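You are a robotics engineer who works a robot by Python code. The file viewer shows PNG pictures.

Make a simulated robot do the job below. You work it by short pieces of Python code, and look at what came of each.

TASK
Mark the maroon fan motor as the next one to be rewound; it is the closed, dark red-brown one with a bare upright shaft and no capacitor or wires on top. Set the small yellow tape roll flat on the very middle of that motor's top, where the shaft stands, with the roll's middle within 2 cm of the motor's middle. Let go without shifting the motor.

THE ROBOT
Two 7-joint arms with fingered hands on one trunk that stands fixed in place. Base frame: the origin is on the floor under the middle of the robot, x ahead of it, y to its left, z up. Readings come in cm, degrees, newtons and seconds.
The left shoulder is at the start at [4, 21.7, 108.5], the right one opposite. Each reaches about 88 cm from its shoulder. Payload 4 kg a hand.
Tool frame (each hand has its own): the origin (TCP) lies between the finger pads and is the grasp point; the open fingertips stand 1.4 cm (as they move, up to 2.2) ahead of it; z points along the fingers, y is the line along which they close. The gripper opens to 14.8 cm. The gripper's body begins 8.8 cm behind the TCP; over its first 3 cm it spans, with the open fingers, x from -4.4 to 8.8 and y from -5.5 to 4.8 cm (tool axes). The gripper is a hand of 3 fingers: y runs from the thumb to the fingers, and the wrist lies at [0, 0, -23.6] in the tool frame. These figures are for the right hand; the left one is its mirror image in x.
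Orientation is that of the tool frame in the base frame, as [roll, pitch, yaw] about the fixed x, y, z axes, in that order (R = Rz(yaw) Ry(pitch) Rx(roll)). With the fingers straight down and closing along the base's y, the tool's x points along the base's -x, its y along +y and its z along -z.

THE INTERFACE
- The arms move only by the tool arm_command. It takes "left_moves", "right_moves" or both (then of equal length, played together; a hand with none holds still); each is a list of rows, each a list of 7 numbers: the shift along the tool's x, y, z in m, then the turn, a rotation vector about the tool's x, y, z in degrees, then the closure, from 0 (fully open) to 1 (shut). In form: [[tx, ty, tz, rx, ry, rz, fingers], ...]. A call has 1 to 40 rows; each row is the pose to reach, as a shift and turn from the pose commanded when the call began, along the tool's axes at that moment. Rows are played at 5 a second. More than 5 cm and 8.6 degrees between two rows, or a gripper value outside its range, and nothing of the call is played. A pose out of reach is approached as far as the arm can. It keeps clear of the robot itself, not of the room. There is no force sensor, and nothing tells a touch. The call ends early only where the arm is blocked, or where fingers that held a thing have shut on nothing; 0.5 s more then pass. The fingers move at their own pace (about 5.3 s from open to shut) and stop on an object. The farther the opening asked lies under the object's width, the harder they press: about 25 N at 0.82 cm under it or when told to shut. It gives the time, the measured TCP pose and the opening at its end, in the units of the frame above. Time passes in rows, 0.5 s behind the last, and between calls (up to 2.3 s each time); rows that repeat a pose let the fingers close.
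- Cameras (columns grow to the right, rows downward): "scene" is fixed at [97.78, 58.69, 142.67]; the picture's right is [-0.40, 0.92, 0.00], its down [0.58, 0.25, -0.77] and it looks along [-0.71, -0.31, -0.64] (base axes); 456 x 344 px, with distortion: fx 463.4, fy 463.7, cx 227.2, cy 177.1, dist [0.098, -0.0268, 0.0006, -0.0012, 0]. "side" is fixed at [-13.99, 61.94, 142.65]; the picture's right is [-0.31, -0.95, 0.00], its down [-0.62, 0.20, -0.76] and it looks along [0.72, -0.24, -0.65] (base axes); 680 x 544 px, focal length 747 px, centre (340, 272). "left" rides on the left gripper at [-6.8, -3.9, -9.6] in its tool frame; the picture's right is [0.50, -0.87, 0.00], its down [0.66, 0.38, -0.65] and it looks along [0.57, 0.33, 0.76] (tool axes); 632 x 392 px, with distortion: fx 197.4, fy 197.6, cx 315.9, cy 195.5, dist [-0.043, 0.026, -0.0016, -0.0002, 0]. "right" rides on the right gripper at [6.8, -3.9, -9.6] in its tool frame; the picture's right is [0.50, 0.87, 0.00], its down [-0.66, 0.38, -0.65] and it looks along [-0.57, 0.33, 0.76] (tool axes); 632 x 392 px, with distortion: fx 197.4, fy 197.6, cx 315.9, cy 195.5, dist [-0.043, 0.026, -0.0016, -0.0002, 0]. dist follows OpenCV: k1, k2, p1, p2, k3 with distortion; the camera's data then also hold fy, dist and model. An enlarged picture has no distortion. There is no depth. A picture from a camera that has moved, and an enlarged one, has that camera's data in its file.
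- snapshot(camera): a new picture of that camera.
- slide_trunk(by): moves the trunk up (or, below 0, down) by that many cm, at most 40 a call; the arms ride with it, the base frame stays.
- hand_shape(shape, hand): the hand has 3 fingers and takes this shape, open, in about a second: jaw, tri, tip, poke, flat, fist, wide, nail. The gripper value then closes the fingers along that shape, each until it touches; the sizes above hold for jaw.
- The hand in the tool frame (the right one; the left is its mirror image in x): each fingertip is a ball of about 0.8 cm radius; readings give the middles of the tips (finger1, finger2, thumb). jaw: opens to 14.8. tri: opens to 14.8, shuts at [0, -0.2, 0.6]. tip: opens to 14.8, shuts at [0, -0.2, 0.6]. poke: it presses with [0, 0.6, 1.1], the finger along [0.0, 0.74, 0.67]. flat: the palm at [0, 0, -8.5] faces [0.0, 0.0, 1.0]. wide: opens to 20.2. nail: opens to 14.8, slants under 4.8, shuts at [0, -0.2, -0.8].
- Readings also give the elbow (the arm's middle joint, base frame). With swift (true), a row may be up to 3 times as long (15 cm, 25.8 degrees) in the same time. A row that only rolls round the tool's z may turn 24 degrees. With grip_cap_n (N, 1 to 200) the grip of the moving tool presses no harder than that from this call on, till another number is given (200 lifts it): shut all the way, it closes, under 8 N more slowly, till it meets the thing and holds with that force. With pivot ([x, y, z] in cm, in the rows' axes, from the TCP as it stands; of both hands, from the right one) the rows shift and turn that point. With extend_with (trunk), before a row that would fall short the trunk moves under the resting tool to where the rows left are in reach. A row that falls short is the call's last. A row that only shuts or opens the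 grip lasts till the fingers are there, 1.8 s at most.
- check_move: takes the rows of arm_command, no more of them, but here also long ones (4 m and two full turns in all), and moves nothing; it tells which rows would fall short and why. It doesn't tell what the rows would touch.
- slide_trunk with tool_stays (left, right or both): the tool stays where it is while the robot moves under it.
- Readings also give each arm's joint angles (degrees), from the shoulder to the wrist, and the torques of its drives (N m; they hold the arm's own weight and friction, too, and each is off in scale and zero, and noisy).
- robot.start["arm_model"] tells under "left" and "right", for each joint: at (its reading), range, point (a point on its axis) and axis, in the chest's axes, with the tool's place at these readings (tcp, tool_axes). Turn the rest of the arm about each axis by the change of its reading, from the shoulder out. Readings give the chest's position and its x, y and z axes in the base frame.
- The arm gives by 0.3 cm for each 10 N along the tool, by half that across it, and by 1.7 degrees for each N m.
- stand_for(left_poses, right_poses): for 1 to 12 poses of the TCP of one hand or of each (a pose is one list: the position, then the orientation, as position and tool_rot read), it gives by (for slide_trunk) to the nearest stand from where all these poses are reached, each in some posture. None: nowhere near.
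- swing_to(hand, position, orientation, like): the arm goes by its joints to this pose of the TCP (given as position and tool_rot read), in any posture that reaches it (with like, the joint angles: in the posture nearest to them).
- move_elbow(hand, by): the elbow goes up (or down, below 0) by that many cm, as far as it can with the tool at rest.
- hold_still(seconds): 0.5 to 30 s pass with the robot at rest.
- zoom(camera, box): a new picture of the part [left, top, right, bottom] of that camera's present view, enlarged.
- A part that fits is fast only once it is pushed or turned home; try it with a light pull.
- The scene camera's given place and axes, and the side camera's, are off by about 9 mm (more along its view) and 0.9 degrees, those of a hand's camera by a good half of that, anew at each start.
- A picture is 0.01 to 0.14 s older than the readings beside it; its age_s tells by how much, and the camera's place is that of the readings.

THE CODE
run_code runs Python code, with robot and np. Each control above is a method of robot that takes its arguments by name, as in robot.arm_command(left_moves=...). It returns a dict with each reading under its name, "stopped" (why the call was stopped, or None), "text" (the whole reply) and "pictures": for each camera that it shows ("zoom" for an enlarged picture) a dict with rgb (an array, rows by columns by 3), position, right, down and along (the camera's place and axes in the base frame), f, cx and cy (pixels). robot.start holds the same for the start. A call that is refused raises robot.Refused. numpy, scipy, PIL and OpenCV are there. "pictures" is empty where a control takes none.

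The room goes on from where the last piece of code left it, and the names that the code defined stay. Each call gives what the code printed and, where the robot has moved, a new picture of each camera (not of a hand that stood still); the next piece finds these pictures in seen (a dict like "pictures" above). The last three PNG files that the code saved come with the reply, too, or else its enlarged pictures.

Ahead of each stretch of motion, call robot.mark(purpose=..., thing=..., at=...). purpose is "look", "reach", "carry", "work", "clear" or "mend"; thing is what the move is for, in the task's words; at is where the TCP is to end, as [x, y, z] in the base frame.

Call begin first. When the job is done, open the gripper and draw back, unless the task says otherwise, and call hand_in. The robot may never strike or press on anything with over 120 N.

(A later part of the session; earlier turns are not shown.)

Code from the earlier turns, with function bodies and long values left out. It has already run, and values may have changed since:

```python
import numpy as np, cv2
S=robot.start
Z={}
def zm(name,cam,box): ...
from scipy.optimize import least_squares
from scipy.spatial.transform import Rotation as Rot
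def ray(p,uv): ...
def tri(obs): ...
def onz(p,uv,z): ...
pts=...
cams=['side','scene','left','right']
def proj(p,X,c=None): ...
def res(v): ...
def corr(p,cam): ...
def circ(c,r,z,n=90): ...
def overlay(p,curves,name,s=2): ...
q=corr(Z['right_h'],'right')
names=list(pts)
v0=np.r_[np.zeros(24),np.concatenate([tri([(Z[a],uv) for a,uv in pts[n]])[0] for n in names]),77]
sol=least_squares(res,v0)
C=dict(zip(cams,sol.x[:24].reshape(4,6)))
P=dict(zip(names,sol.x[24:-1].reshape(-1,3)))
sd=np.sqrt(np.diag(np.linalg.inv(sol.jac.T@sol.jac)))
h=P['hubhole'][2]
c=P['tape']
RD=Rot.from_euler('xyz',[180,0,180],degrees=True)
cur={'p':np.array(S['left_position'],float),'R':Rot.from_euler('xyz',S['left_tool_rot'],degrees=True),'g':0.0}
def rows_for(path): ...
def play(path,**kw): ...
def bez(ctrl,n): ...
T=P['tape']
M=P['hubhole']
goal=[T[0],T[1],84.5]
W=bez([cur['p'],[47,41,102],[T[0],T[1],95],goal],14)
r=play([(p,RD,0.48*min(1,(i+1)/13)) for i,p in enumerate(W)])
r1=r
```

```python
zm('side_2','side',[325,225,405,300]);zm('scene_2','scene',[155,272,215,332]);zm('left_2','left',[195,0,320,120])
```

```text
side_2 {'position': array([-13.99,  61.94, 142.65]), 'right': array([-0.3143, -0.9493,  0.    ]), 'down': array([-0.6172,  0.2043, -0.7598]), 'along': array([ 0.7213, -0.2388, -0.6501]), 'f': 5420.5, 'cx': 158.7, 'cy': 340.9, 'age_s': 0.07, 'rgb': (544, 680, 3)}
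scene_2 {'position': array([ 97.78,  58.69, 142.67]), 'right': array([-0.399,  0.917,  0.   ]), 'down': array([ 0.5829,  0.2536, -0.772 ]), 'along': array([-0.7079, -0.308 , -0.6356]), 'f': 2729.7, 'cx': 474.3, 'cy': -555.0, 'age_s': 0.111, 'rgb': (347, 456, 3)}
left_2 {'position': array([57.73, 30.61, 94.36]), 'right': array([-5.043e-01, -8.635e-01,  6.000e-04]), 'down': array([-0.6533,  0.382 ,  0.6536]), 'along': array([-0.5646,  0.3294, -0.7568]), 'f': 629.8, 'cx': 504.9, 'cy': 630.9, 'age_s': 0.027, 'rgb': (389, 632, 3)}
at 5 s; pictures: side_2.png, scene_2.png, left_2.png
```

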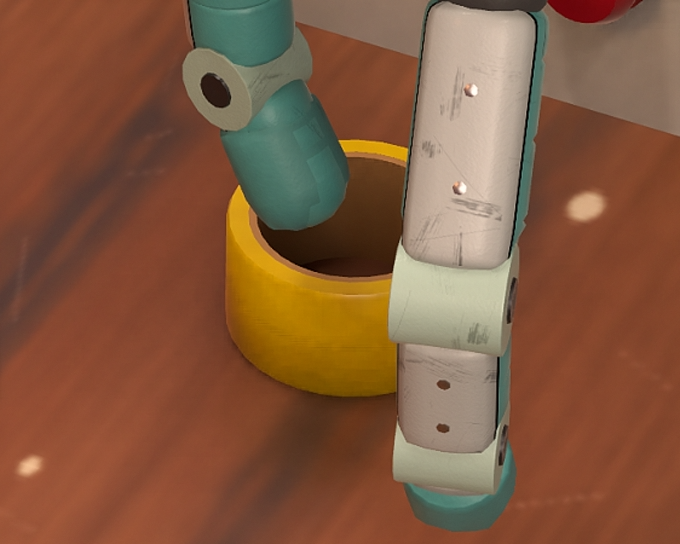

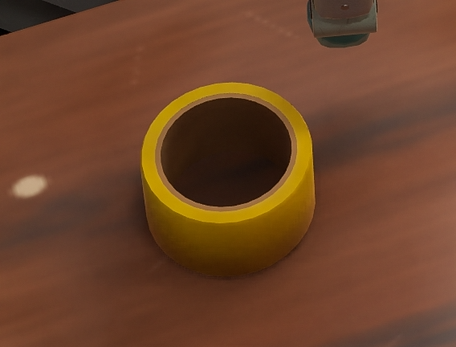

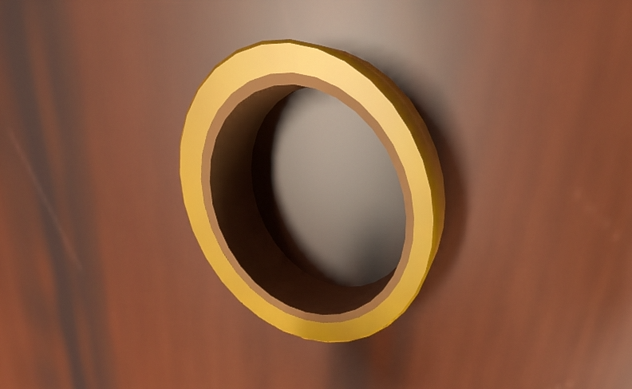

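```python
rim={'left_2':[(288,85),(210,165),(406,220),(337,315),(232,110),(345,104),(385,152),(387,287),(275,292),(228,238)],
'scene_2':[(161,152),(292,152),(226,97),(226,207)],
'side_2':[(257,215),(352,277),(365,158),(290,262)]}
def fitc(q,uvs,z):
    X=np.array([onz(q,uv,z) for uv in uvs])[:,:2]
    s=least_squares(lambda v:np.linalg.norm(X-v[:2],axis=1)-v[2],np.r_[X.mean(0),1.7]);return s.x.round(2),np.abs(s.fun).max().round(2)
for k,v in rim.items():
    for z in (79.6,79.95,80.3): print(k,z,fitc(corr(Z[k],k.split('_')[0]),v,z))
# is it at rest? compare the picture at the end of the move with the later one
def yc(im):
    h=cv2.cvtColor(im,cv2.COLOR_RGB2HSV);m=(h[...,0]>18)&(h[...,0]<35)&(h[...,1]>170)&(h[...,2]>100);m[:255]=0;m[:,240:]=0;m[:,:140]=0
    return np.argwhere(m).mean(0)[::-1]
if 'scene' in r1['pictures']: print(yc(r1['pictures']['scene']['rgb']))
print(yc(seen['scene']['rgb']),yc(robot.snapshot(camera='scene')['pictures']['scene']['rgb']))
# fingertips as a check of the cameras
Rm=Rot.from_euler('xyz',r1['left_tool_rot'],degrees=True);tips=Rm.apply(np.array(r1['left_fingertips']))+r1['left_position']
print(tips)
for k in ['side_1','scene_1','left_1']:
    q=corr(Z[k],k.split('_')[0]);t=np.linspace(0,2*np.pi,50)
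    cs=[]
    for X in tips:
        d=X-q['position'];d/=np.linalg.norm(d);a=np.cross(d,[0,0,1]);a/=np.linalg.norm(a);b=np.cross(d,a)
        cs.append(X+.8*(np.cos(t)[:,None]*a+np.sin(t)[:,None]*b))
    overlay(q,cs+[circ(P[n],.2,P[n][2],20) for n in ['spot1','brush']],'o_'+k+'.png')
```

```text
left_2 79.6 (array([57.97, 35.01,  1.84]), np.float64(0.07))
left_2 79.95 (array([57.96, 34.91,  1.79]), np.float64(0.07))
left_2 80.3 (array([57.95, 34.81,  1.75]), np.float64(0.07))
scene_2 79.6 (array([57.7 , 34.52,  1.78]), np.float64(0.01))
scene_2 79.95 (array([57.92, 34.66,  1.77]), np.float64(0.01))
scene_2 80.3 (array([58.14, 34.79,  1.76]), np.float64(0.01))
side_2 79.6 (array([58.36, 34.52,  1.76]), np.float64(0.01))
side_2 79.95 (array([57.95, 34.67,  1.75]), np.float64(0.01))
side_2 80.3 (array([57.55, 34.82,  1.74]), np.float64(0.01))
[184.428125 303.590625] [184.2484472 303.5621118]
[[54.92906936 36.93408578 83.91885306]
 [46.99942682 37.04173066 83.89473343]
 [50.9847979  30.02806338 83.99616618]]
at 5 s; pictures: o_side_1.png, o_scene_1.png, o_left_1.png
```

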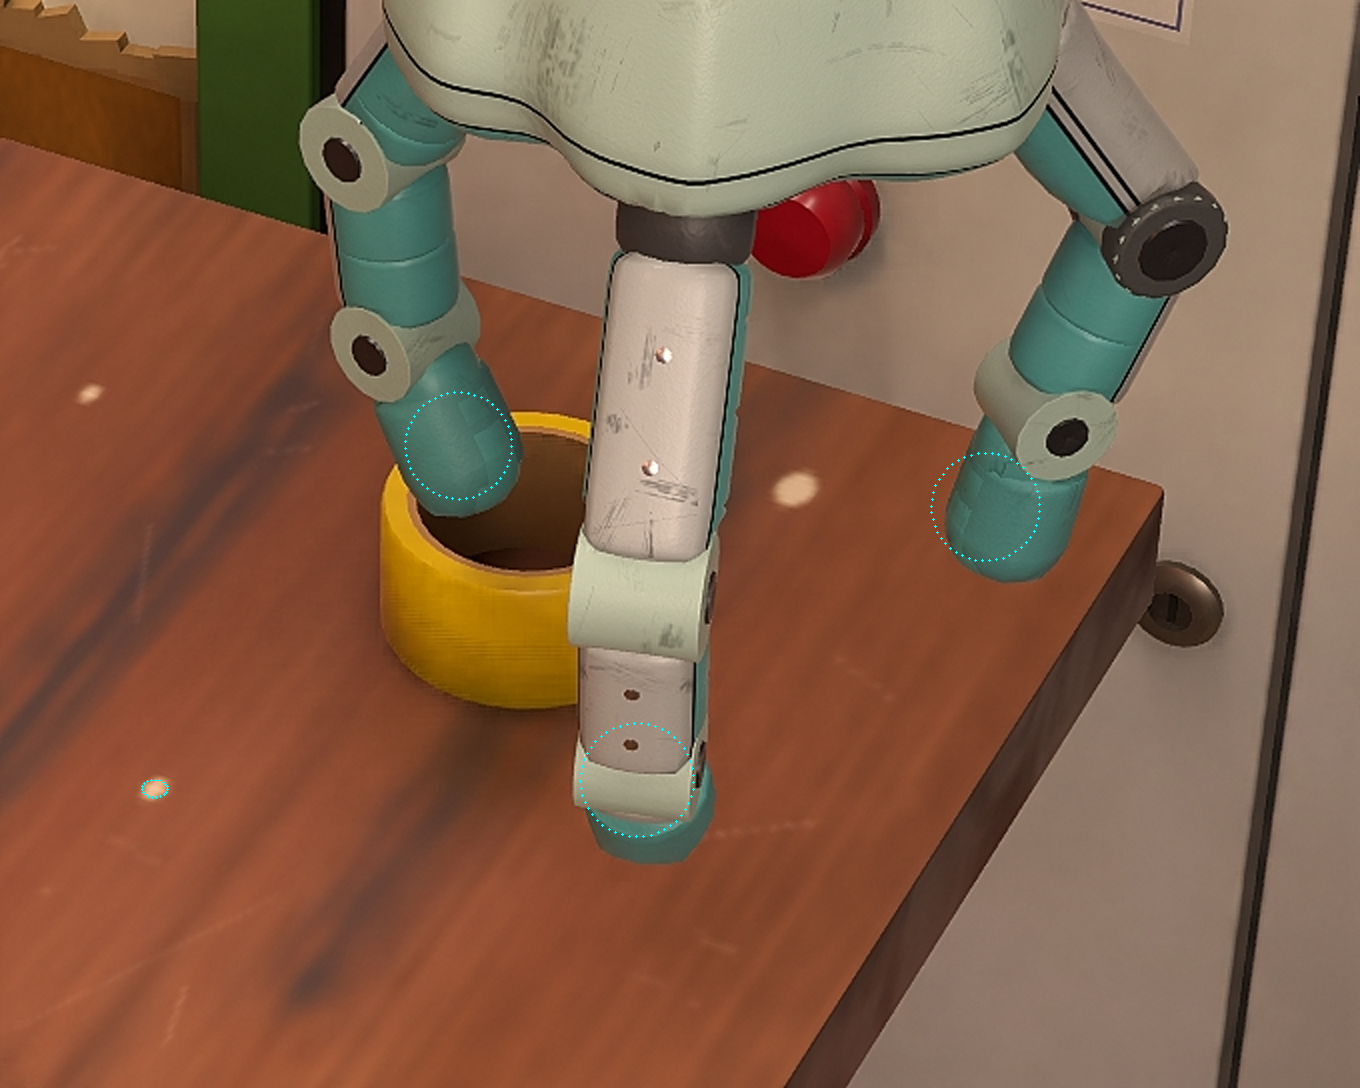

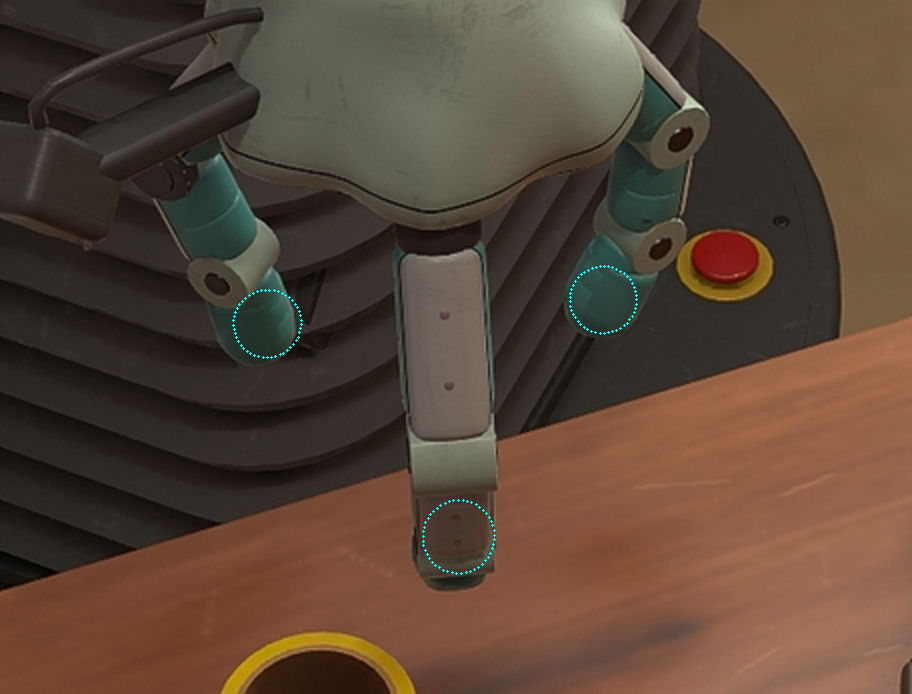

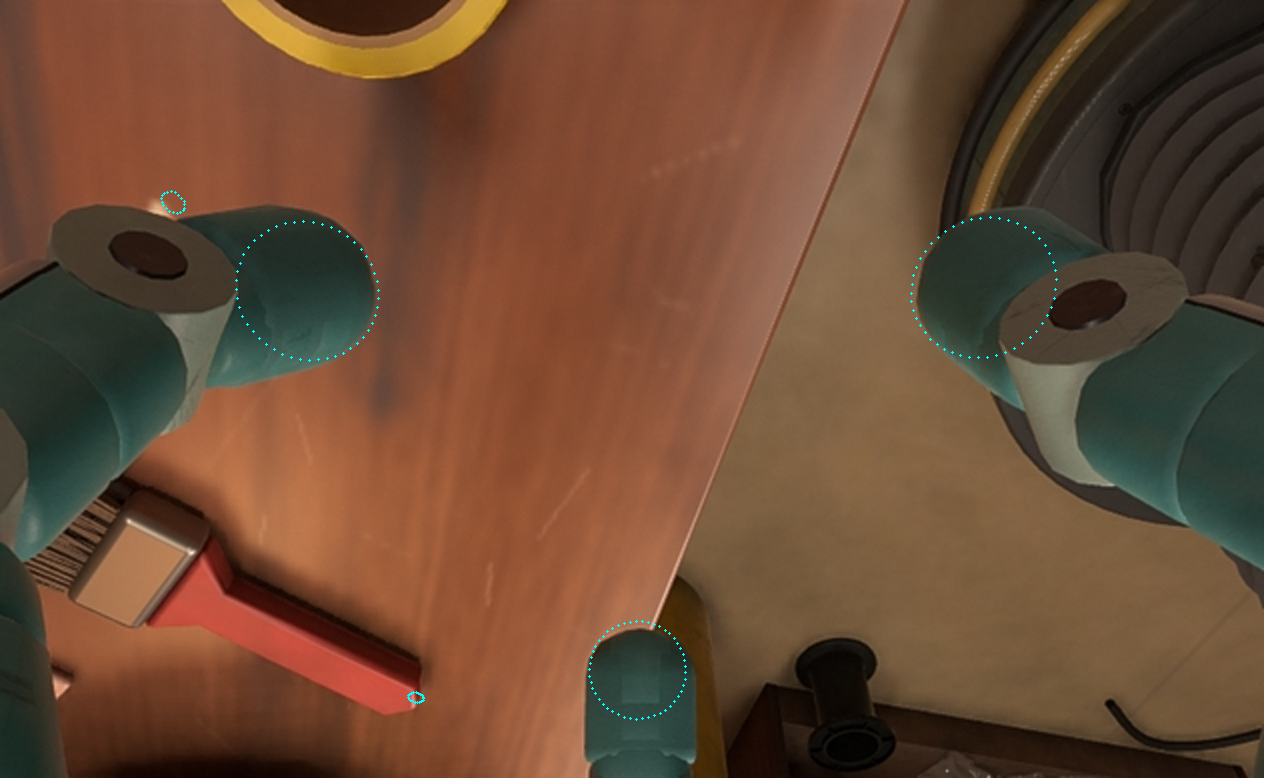

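```python
G=np.array([58.05,34.85,79.8])
W=bez([cur['p'],[G[0],G[1],85.0],[G[0],G[1],85.0],G],10)
path=[(p,RD,.48) for p in W]
ck=robot.check_move(left_moves=rows_for(path))['text'];print(ck)
if ck.startswith('every row'):
    robot.mark(purpose='reach',thing='small yellow tape roll',at=G.tolist())
    r2=play(path)
    zm('side_3','side',[305,195,425,305]);zm('scene_3','scene',[135,250,235,335]);zm('left_3','left',[220,80,410,260])
```

```text
every row is in reach
left fingertips at the last pose, as now bent (base frame): [[61.9, 37.2, 79.3], [54.0, 37.2, 79.3], [58.0, 30.3, 79.3]]
clock: 8.0
left_position: [58.02, 34.81, 79.84]
left_tool_rot: [-179.8, 0.1, 179.9]
left_grip_width: 7.62
left_shape: jaw
left_fingertips: [[-3.98, 2.31, 0.64], [4.03, 2.36, 0.66], [0.02, -4.64, 0.59]]
left_joint angles: [104.4, -11.3, 128.0, 74.0, -95.5, -72.9, 58.7]
left_joint torques: [23.76, 0.27, -5.33, -2.37, 0.12, 0.08, -0.02]
left_elbow: [39.57, 16.95, 115.64]
right_position: [44.9, 4.94, 101.65]
right_tool_rot: [-179.9, -0.2, -180.0]
right_grip_width: 14.8
right_shape: jaw
right_fingertips: [[7.04, 4.1, 0.59], [-7.07, 4.09, 0.55], [-0.03, -8.25, 0.64]]
right_joint angles: [109.5, 5.3, -85.0, 86.7, -112.3, 120.6, 132.2]
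right_joint torques: [14.93, 1.22, 5.68, -1.86, 0.15, 0.21, -0.02]
right_elbow: [38.51, -22.18, 121.13]
left joints allow a turn about the tool's z of: [230.0, -110.0]
trunk travel left (down, up): [-25.4, 25.1]
chest position: [0.62, -0.02, 108.4]
chest axes: [[1.0, 0.0, -0.0052], [0.0, 1.0, -0.0007], [0.0052, 0.0007, 1.0]]
side_3 {'position': array([-13.99,  61.94, 142.65]), 'right': array([-0.3143, -0.9493,  0.    ]), 'down': array([-0.6172,  0.2043, -0.7598]), 'along': array([ 0.7213, -0.2388, -0.6501]), 'f': 3695.8, 'cx': 216.4, 'cy': 380.8, 'age_s': 0.084, 'rgb': (544, 680, 3)}
scene_3 {'position': array([ 97.78,  58.69, 142.67]), 'right': array([-0.399,  0.917,  0.   ]), 'down': array([ 0.5829,  0.2536, -0.772 ]), 'along': array([-0.7079, -0.308 , -0.6356]), 'f': 1921.4, 'cx': 401.5, 'cy': -300.1, 'age_s': 0.059, 'rgb': (347, 456, 3)}
left_3 {'position': array([64.74, 30.88, 89.53]), 'right': array([-5.014e-01, -8.652e-01,  7.000e-04]), 'down': array([-0.654 ,  0.3795,  0.6545]), 'along': array([-0.5665,  0.3277, -0.7561]), 'f': 421.6, 'cx': 317.7, 'cy': 249.6, 'age_s': 0.041, 'rgb': (389, 632, 3)}
at 8 s; pictures: scene, left, side, side_3.png, scene_3.png, left_3.png
```

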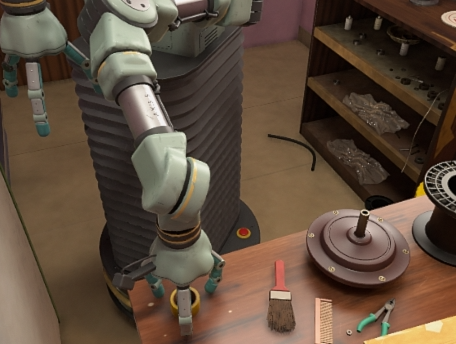

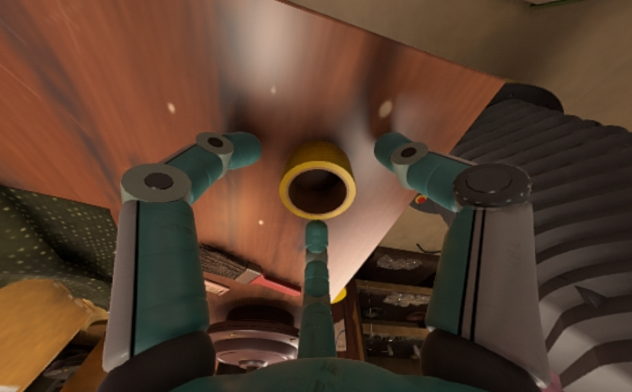

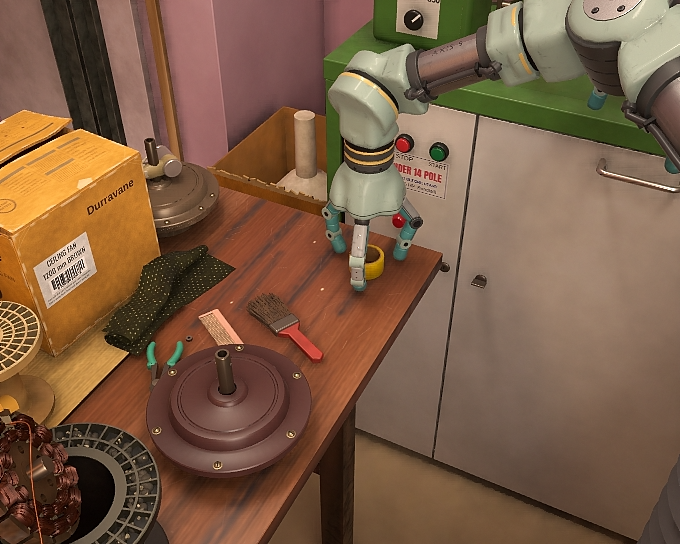

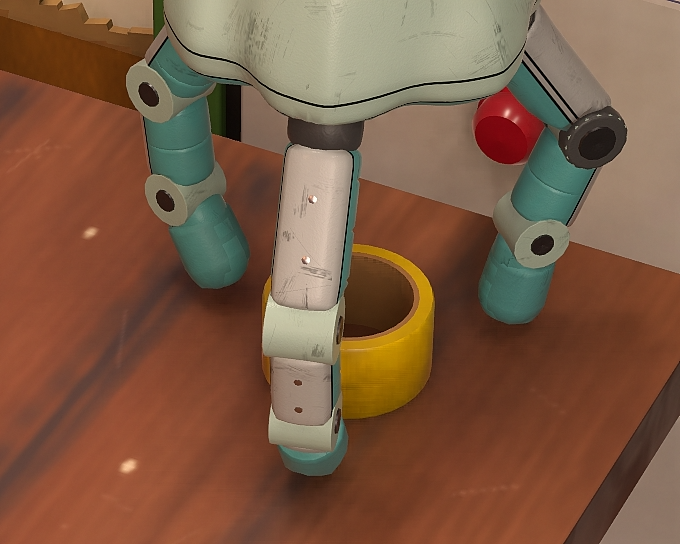

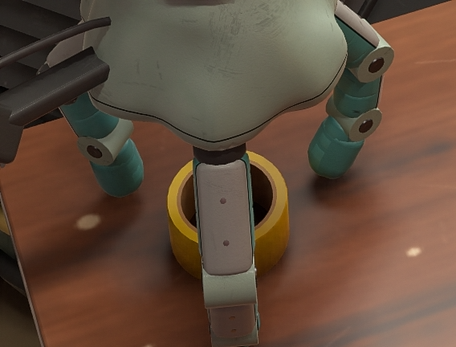

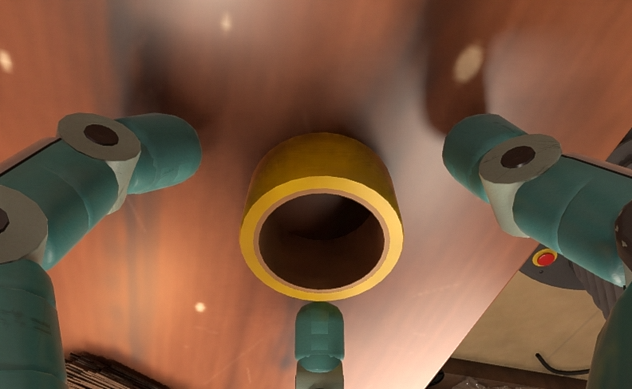

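```python
for z in (79.9,80.2): print(fitc(corr(Z['left_3'],'left'),[(258,241),(384,241),(321,193),(321,290)],z))
robot.mark(purpose='reach',thing='small yellow tape roll',at=G.tolist())
r3=play([(G,RD,.76)],grip_cap_n=10)
zm('side_4','side',[305,195,425,305]);zm('scene_4','scene',[135,250,235,335]);zm('left_4','left',[220,80,410,260])
```

```text
(array([57.62, 35.08,  1.85]), np.float64(0.0))
(array([57.84, 34.95,  1.79]), np.float64(0.0))
clock: 9.1
left_position: [58.02, 34.81, 79.84]
left_tool_rot: [-179.8, 0.1, 179.8]
left_grip_width: 4.28
left_shape: jaw
left_fingertips: [[-2.49, 1.48, 0.52], [2.53, 1.49, 0.5], [-0.02, -2.77, 0.61]]
left_joint angles: [104.4, -11.3, 127.9, 74.0, -95.5, -72.9, 58.7]
left_joint torques: [24.29, 0.17, -5.15, -2.6, 0.01, 0.02, 0.0]
left_elbow: [39.46, 16.93, 115.71]
right_position: [44.9, 4.95, 101.64]
right_tool_rot: [-179.9, -0.2, -180.0]
right_grip_width: 14.8
right_shape: jaw
right_fingertips: [[7.04, 4.1, 0.59], [-7.07, 4.09, 0.55], [-0.03, -8.25, 0.64]]
right_joint angles: [109.5, 5.3, -85.0, 86.7, -112.3, 120.6, 132.2]
right_joint torques: [14.51, 1.49, 5.86, -1.77, 0.18, 0.2, 0.0]
right_elbow: [38.51, -22.18, 121.13]
left joints allow a turn about the tool's z of: [230.0, -110.0]
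trunk travel left (down, up): [-25.4, 25.1]
chest position: [0.63, -0.02, 108.4]
chest axes: [[1.0, 0.0, -0.0052], [0.0, 1.0, -0.0007], [0.0052, 0.0007, 1.0]]
side_4 {'position': array([-13.99,  61.94, 142.65]), 'right': array([-0.3143, -0.9493,  0.    ]), 'down': array([-0.6172,  0.2043, -0.7598]), 'along': array([ 0.7213, -0.2388, -0.6501]), 'f': 3695.8, 'cx': 216.4, 'cy': 380.8, 'age_s': 0.104, 'rgb': (544, 680, 3)}
scene_4 {'position': array([ 97.78,  58.69, 142.67]), 'right': array([-0.399,  0.917,  0.   ]), 'down': array([ 0.5829,  0.2536, -0.772 ]), 'along': array([-0.7079, -0.308 , -0.6356]), 'f': 1921.4, 'cx': 401.5, 'cy': -300.1, 'age_s': 0.079, 'rgb': (347, 456, 3)}
left_4 {'position': array([64.75, 30.88, 89.53]), 'right': array([-5.016e-01, -8.651e-01,  5.000e-04]), 'down': array([-0.654 ,  0.3796,  0.6544]), 'along': array([-0.5663,  0.3279, -0.7562]), 'f': 421.6, 'cx': 317.7, 'cy': 249.6, 'age_s': 0.028, 'rgb': (389, 632, 3)}
at 9 s; pictures: scene, left, side, side_4.png, scene_4.png, left_4.png
```

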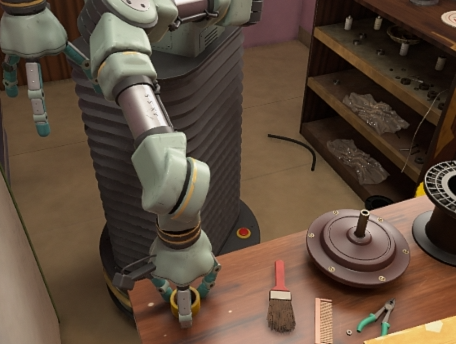

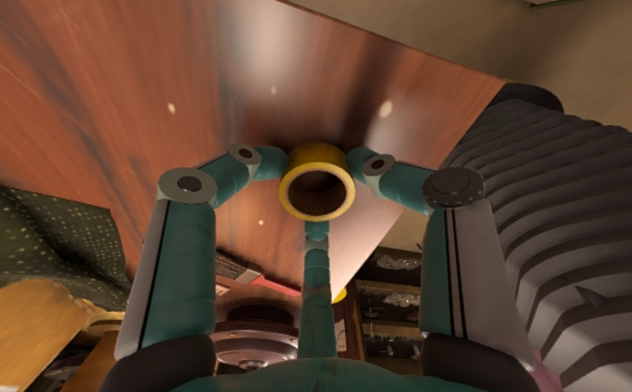

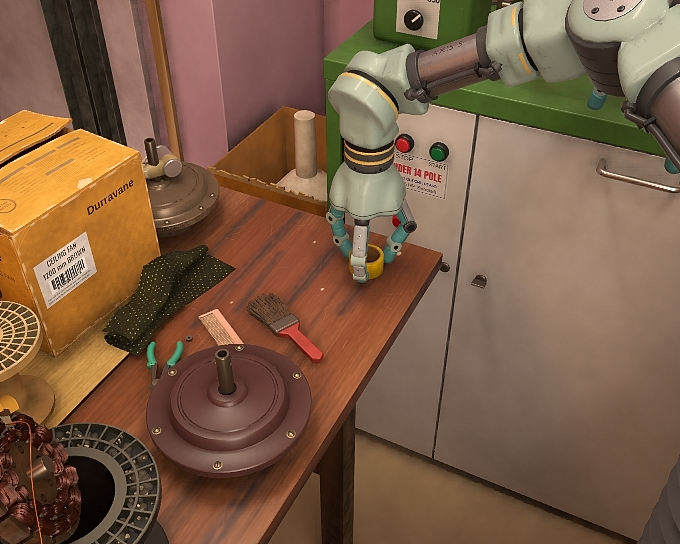

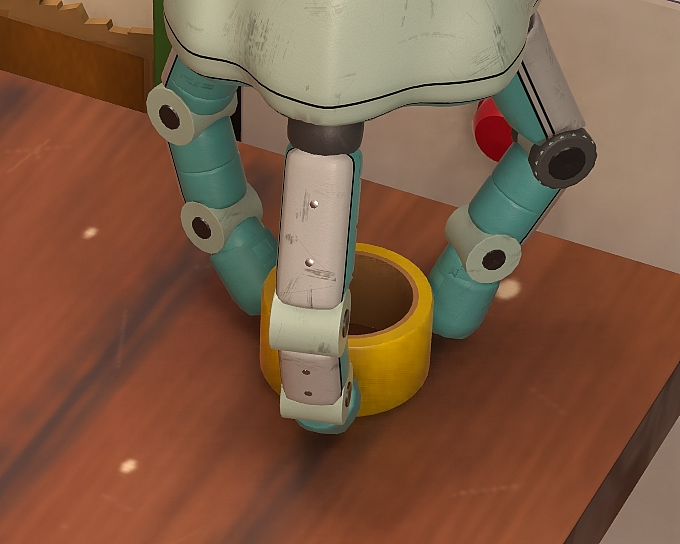

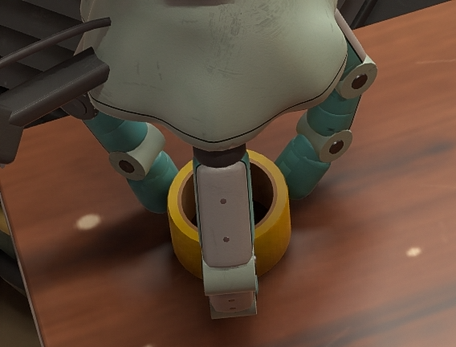

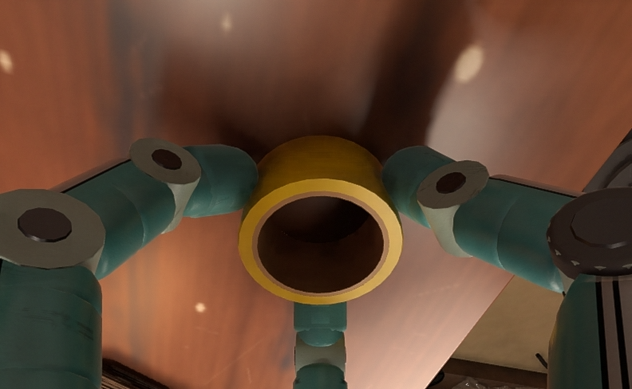

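```python
H=np.array([M[0]+.05,M[1]+.1,92.6])
W=bez([G,G+[0,0,15],[47,47,98],[H[0],H[1],98],H],19)
for p in W: print(p.round(1),np.linalg.norm(p[:2]-M[:2]).round(1))
d=np.linalg.norm(W[:,:2]-M[:2],axis=1)
assert (W[d<15,2]>92).all()
path=[(p,RD,.76) for p in W]
ck=robot.check_move(left_moves=rows_for(path))['text'];print(ck)
if ck.startswith('every row'):
    robot.mark(purpose='carry',thing='small yellow tape roll',at=[float(H[0]),float(H[1]),86.3])
    r4=play(path)
    zm('side_5','side',[155,275,295,415]);zm('scene_5','scene',[320,160,420,255]);zm('left_5','left',[220,60,410,240])
```

```text
[58.  34.9 80.1] 30.6
[58.  34.9 81.1] 30.5
[57.9 35.  82.5] 30.4
[57.6 35.3 84.4] 29.9
[57.  36.  86.6] 29.0
[56.  37.1 88.8] 27.6
[54.6 38.6 90.9] 25.5
[52.9 40.4 92.7] 23.0
[51.  42.6 94.1] 20.1
[49.  44.8 95.2] 17.1
[46.8 47.1 95.9] 14.0
[44.8 49.4 96.3] 10.9
[42.8 51.5 96.4] 8.0
[41.  53.5 96.2] 5.3
[39.5 55.2 95.7] 3.0
[38.3 56.5 94.9] 1.3
[37.6 57.2 93.8] 0.3
[37.4 57.4 92.9] 0.1
[37.4 57.4 92.6] 0.1
every row is in reach
left fingertips at the last pose, as now bent (base frame): [[39.8, 58.8, 92.3], [34.8, 58.8, 92.3], [37.3, 54.6, 92.1]]
clock: 13.3
left_position: [37.34, 57.52, 92.84]
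left_tool_rot: [179.7, -0.3, -179.8]
left_grip_width: 4.28
left_shape: jaw
left_fingertips: [[-2.49, 1.48, 0.52], [2.53, 1.49, 0.5], [-0.12, -2.78, 0.53]]
left_joint angles: [123.4, 11.0, 111.2, 92.9, -103.6, -76.0, 22.2]
left_joint torques: [17.49, -2.74, -5.4, -3.0, 0.1, 0.03, 0.0]
left_elbow: [34.07, 31.47, 126.89]
right_position: [44.92, 4.98, 101.63]
right_tool_rot: [-179.9, -0.2, -180.0]
right_grip_width: 14.8
right_shape: jaw
right_fingertips: [[7.04, 4.1, 0.59], [-7.07, 4.09, 0.55], [-0.03, -8.25, 0.64]]
right_joint angles: [109.4, 5.5, -85.0, 86.7, -112.3, 120.6, 132.1]
right_joint torques: [14.87, 1.63, 5.67, -1.45, 0.15, 0.23, 0.0]
right_elbow: [38.51, -22.18, 121.13]
left joints allow a turn about the tool's z of: [220.0, -150.0]
trunk travel left (down, up): [-25.4, 25.1]
chest position: [0.52, 0.09, 108.43]
chest axes: [[1.0, 0.0, -0.0047], [0.0, 1.0, -0.0018], [0.0047, 0.0018, 1.0]]
side_5 {'position': array([-13.99,  61.94, 142.65]), 'right': array([-0.3143, -0.9493,  0.    ]), 'down': array([-0.6172,  0.2043, -0.7598]), 'along': array([ 0.7213, -0.2388, -0.6501]), 'f': 2903.8, 'cx': 786.9, 'cy': -11.7, 'age_s': 0.117, 'rgb': (544, 680, 3)}
scene_5 {'position': array([ 97.78,  58.69, 142.67]), 'right': array([-0.399,  0.917,  0.   ]), 'down': array([ 0.5829,  0.2536, -0.772 ]), 'along': array([-0.7079, -0.308 , -0.6356]), 'f': 1703.1, 'cx': -290.8, 'cy': 62.6, 'age_s': 0.092, 'rgb': (347, 456, 3)}
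left_5 {'position': array([ 44.13,  53.62, 102.45]), 'right': array([-4.956e-01, -8.686e-01, -7.000e-04]), 'down': array([-0.6543,  0.3727,  0.658 ]), 'along': array([-0.5713,  0.3266, -0.753 ]), 'f': 421.6, 'cx': 317.7, 'cy': 293.1, 'age_s': 0.041, 'rgb': (389, 632, 3)}
at 13 s; pictures: scene, left, side, side_5.png, scene_5.png, left_5.png
```

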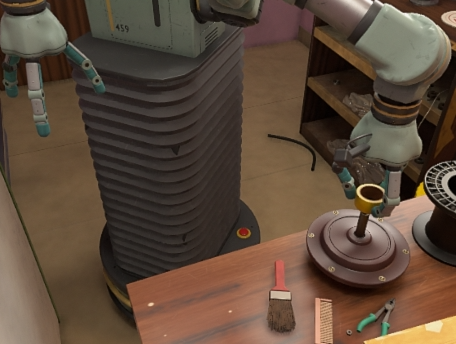

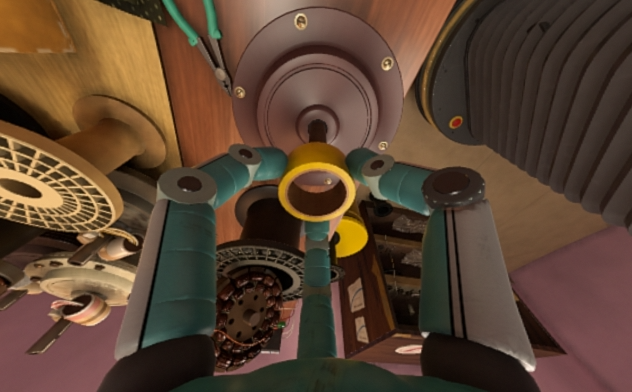

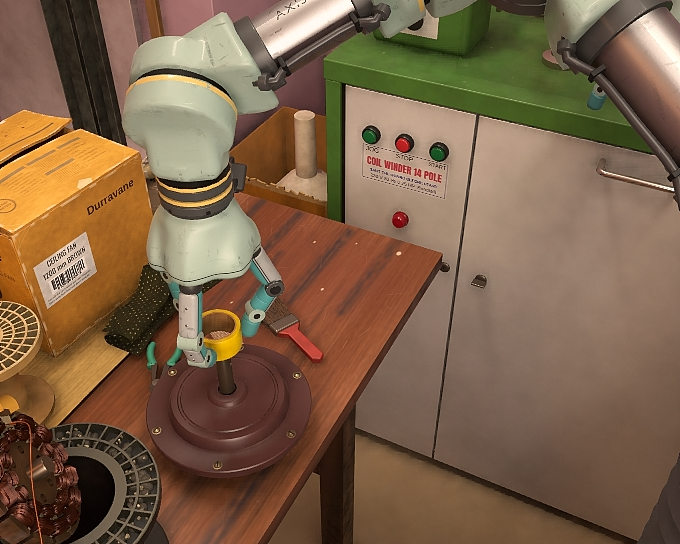

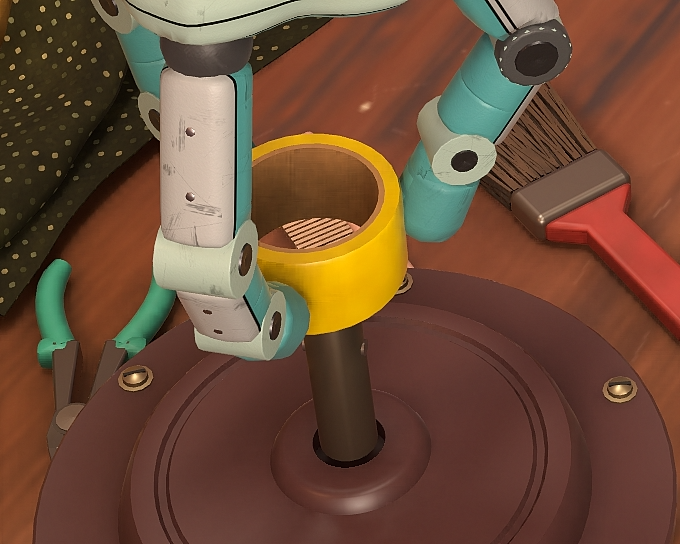

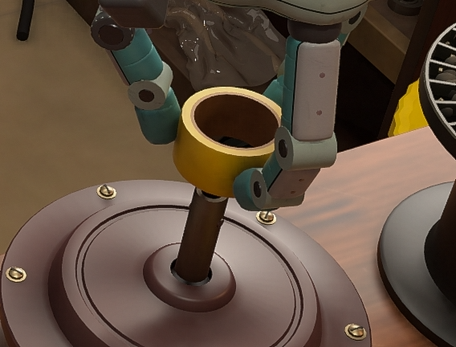

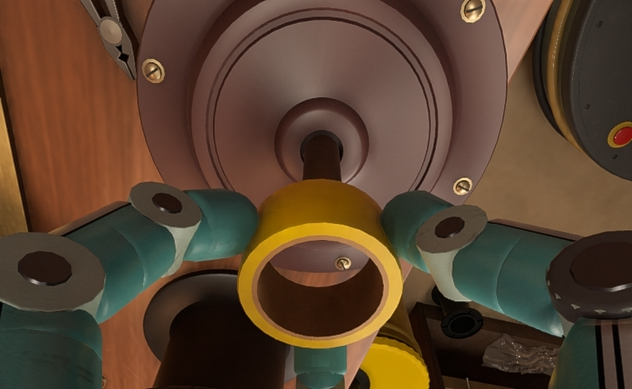

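```python
zm('side_6','side',[180,300,270,410]);zm('scene_6','scene',[342,178,396,244])
q1=corr(Z['side_5'],'side');q2=corr(Z['scene_5'],'scene');q3=corr(Z['left_5'],'left')
print(tri([(q1,(348.5,438)),(q2,(191,269)),(q3,(321.5,150))]))
for z in (92.7,93,93.3):
    print(z,fitc(q1,[(379,196),(311,149),(311,250),(258,236)],z),fitc(q2,[(194,116),(232,93),(240,149),(276,124)],z),fitc(q3,[(257,289),(383,289),(320,241),(320,336)],z))
c=[M[0],M[1]]
overlay(corr(Z['side_6'],'side'),[circ(c,2.29,92.9),circ(c,1.75,92.9),circ(c,2.29,90.55),circ(c,.96,M[2])],'o1.png')
overlay(corr(Z['scene_6'],'scene'),[circ(c,2.29,92.9),circ(c,1.75,92.9),circ(c,2.29,90.55),circ(c,.96,M[2])],'o2.png',3)
```

```text
side_6 {'position': array([-13.99,  61.94, 142.65]), 'right': array([-0.3143, -0.9493,  0.    ]), 'down': array([-0.6172,  0.2043, -0.7598]), 'along': array([ 0.7213, -0.2388, -0.6501]), 'f': 3695.8, 'cx': 908.7, 'cy': -138.5, 'age_s': 0.117, 'rgb': (544, 680, 3)}
scene_6 {'position': array([ 97.78,  58.69, 142.67]), 'right': array([-0.399,  0.917,  0.   ]), 'down': array([ 0.5829,  0.2536, -0.772 ]), 'along': array([-0.7079, -0.308 , -0.6356]), 'f': 2455.4, 'cx': -516.5, 'cy': -4.8, 'age_s': 0.092, 'rgb': (347, 456, 3)}
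(array([37.39, 57.37, 84.1 ]), [0.05, 0.07, 0.1])
92.7 (array([37.58, 57.39,  1.73]), np.float64(0.06)) (array([36.53, 57.52,  1.8 ]), np.float64(0.06)) (array([36.73, 57.96,  1.88]), np.float64(0.01))
93 (array([37.27, 57.42,  1.72]), np.float64(0.06)) (array([36.9 , 57.52,  1.79]), np.float64(0.06)) (array([36.95, 57.84,  1.82]), np.float64(0.01))
93.3 (array([36.95, 57.45,  1.71]), np.float64(0.06)) (array([37.27, 57.52,  1.77]), np.float64(0.06)) (array([37.18, 57.71,  1.76]), np.float64(0.01))
at 13 s; pictures: scene_6.png, o1.png, o2.png
```

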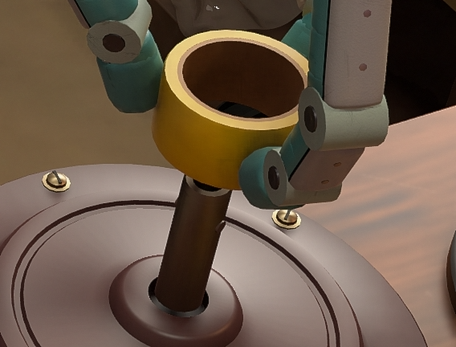

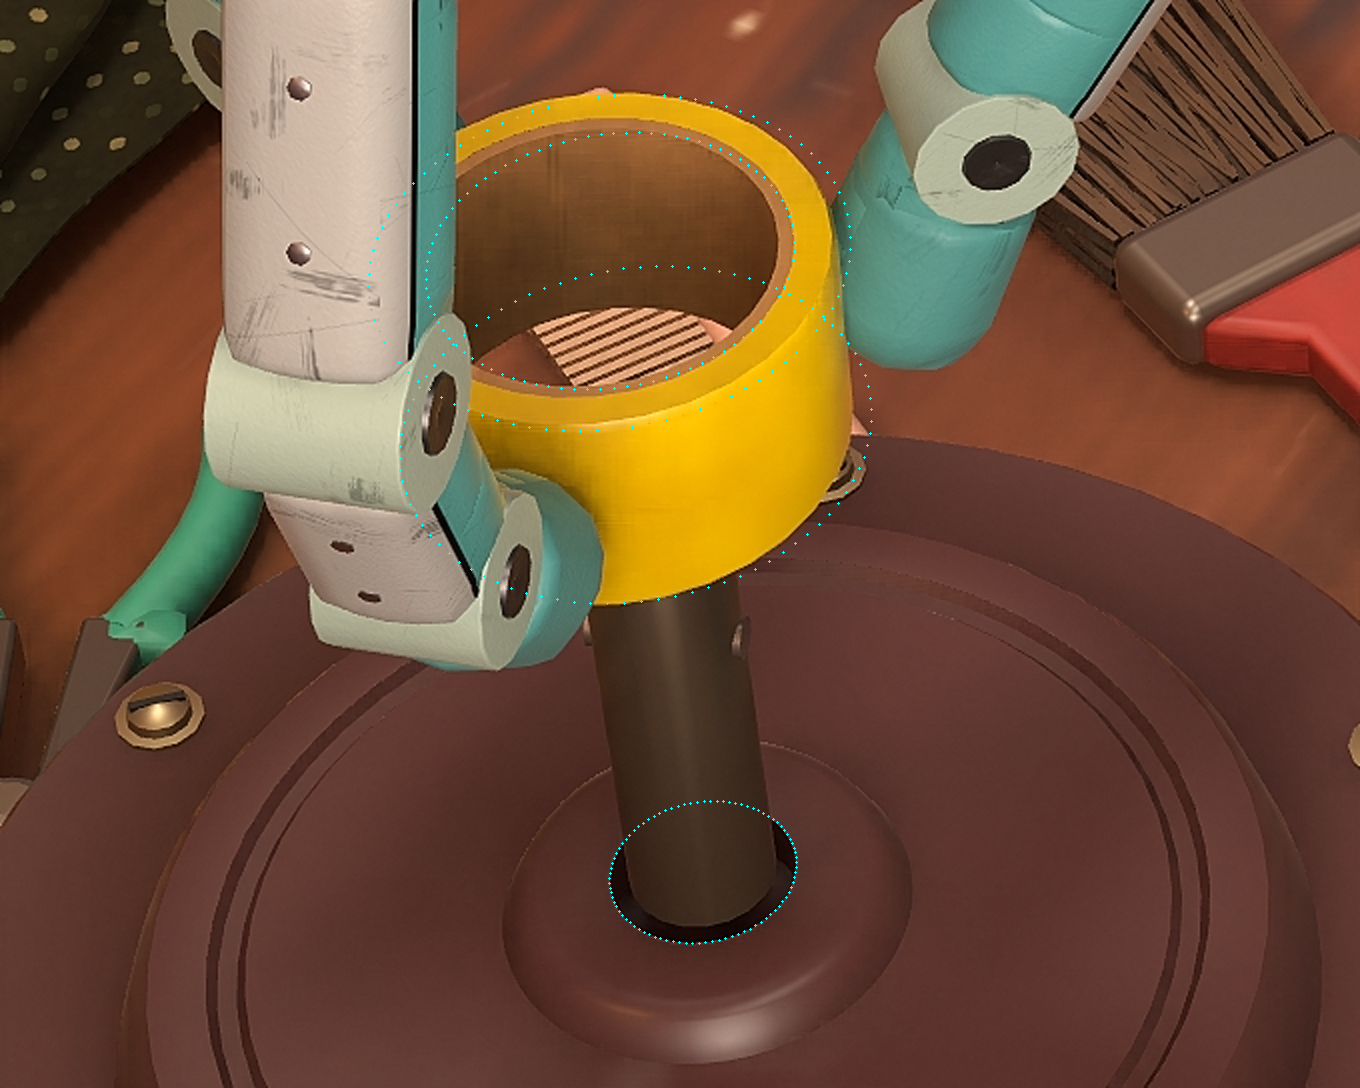

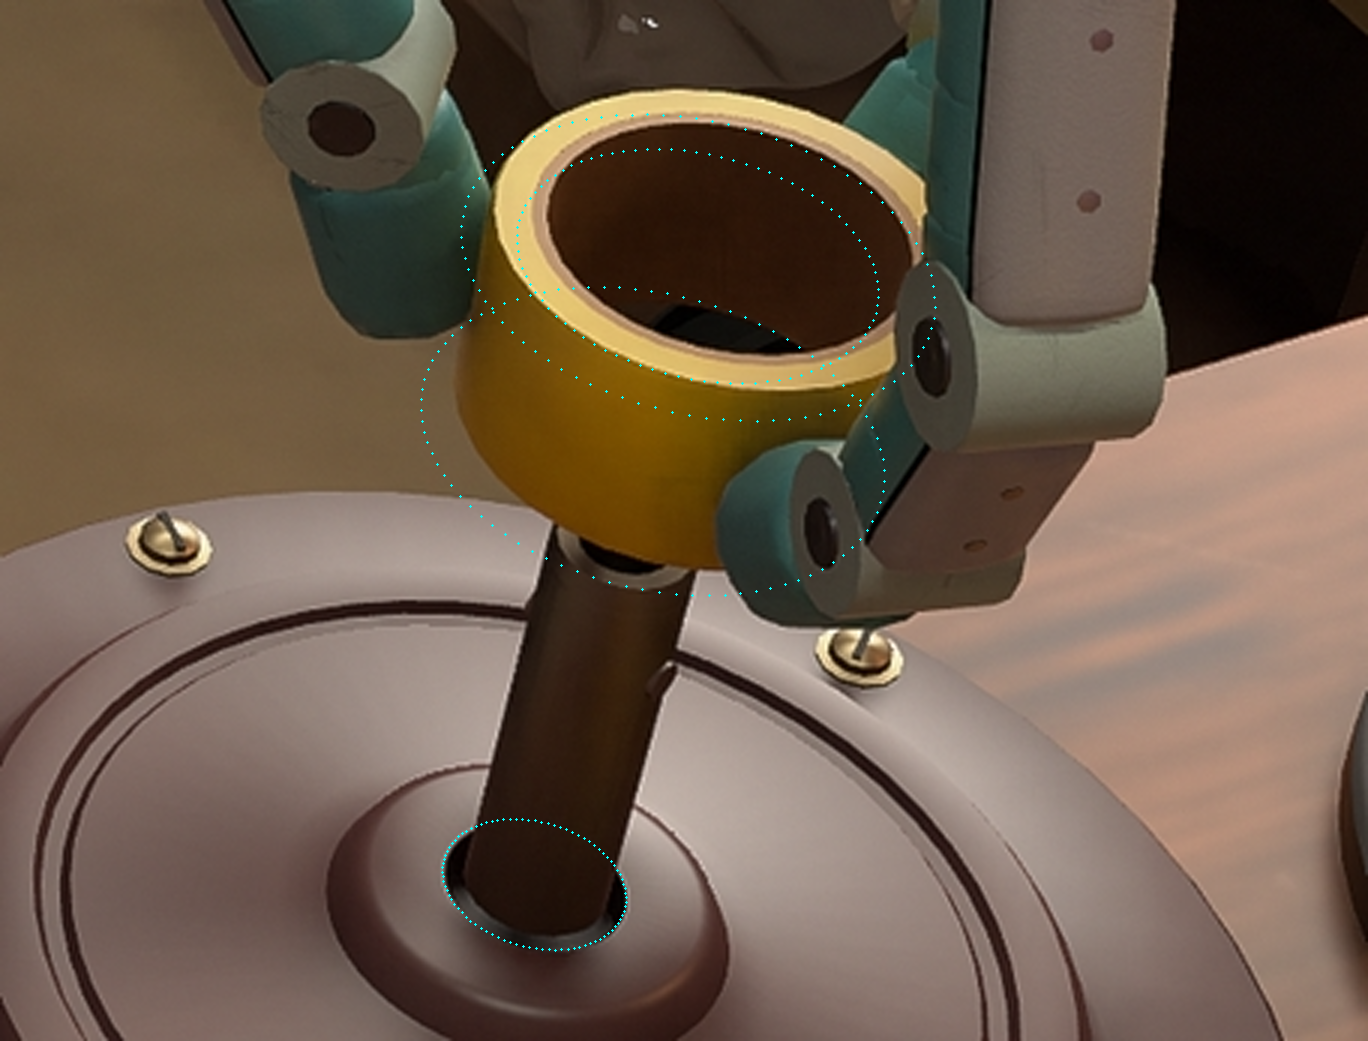

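```python
D=np.array([H[0]+.15,H[1]-.19,86.2])
W=bez([H,[D[0],D[1],91.5],[D[0],D[1],90],D],10)
robot.mark(purpose='carry',thing='small yellow tape roll',at=D.tolist())
r5=play([(p,RD,.76) for p in W])
zm('side_7','side',[180,335,275,420]);zm('scene_7','scene',[335,200,392,255]);zm('left_7','left',[240,100,390,240])
zt=M[2]+2.35
overlay(corr(Z['side_7'],'side'),[circ(c,2.29,zt),circ(c,1.75,zt),circ(c,2.29,M[2]),circ(c,.68,P['shaft'][2])],'o1.png')
overlay(corr(Z['scene_7'],'scene'),[circ(c,2.29,zt),circ(c,1.75,zt),circ(c,2.29,M[2]),circ(c,.68,P['shaft'][2])],'o2.png',3)
```

```text
clock: 15.7
left_position: [37.31, 57.31, 86.43]
left_tool_rot: [179.7, -0.3, -179.8]
left_grip_width: 4.24
left_shape: jaw
left_fingertips: [[-2.43, 1.39, 0.45], [2.53, 1.49, 0.5], [-0.12, -2.78, 0.53]]
left_joint angles: [117.6, 12.9, 116.1, 94.8, -99.6, -68.6, 16.0]
left_joint torques: [19.03, -2.55, -4.83, -2.27, -0.12, 0.06, 0.01]
left_elbow: [35.63, 32.42, 123.48]
right_position: [44.89, 5.01, 101.61]
right_tool_rot: [-179.9, -0.2, -180.0]
right_grip_width: 14.8
right_shape: jaw
right_fingertips: [[7.04, 4.1, 0.59], [-7.07, 4.09, 0.55], [-0.03, -8.25, 0.64]]
right_joint angles: [109.4, 5.5, -85.0, 86.7, -112.3, 120.6, 132.1]
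right_joint torques: [15.07, 1.74, 5.88, -1.91, 0.24, 0.29, -0.02]
right_elbow: [38.51, -22.18, 121.13]
left joints allow a turn about the tool's z of: [220.0, -150.0]
trunk travel left (down, up): [-25.4, 25.1]
chest position: [0.5, 0.1, 108.4]
chest axes: [[1.0, 0.0, -0.0046], [0.0, 1.0, -0.0018], [0.0046, 0.0018, 1.0]]
side_7 {'position': array([-13.99,  61.94, 142.65]), 'right': array([-0.3143, -0.9493,  0.    ]), 'down': array([-0.6172,  0.2043, -0.7598]), 'along': array([ 0.7213, -0.2388, -0.6501]), 'f': 4782.8, 'cx': 1060.0, 'cy': -403.2, 'age_s': 0.075, 'rgb': (544, 680, 3)}
scene_7 {'position': array([ 97.78,  58.69, 142.67]), 'right': array([-0.399,  0.917,  0.   ]), 'down': array([ 0.5829,  0.2536, -0.772 ]), 'along': array([-0.7079, -0.308 , -0.6356]), 'f': 2940.6, 'cx': -629.1, 'cy': -143.3, 'age_s': 0.116, 'rgb': (347, 456, 3)}
left_7 {'position': array([44.21, 53.39, 96.03]), 'right': array([-0.4948, -0.869 , -0.0024]), 'down': array([-0.6569,  0.3722,  0.6557]), 'along': array([-0.569 ,  0.3261, -0.7549]), 'f': 544.1, 'cx': 318.5, 'cy': 265.7, 'age_s': 0.032, 'rgb': (389, 632, 3)}
at 16 s; pictures: scene, left, side, left_7.png, o1.png, o2.png
```

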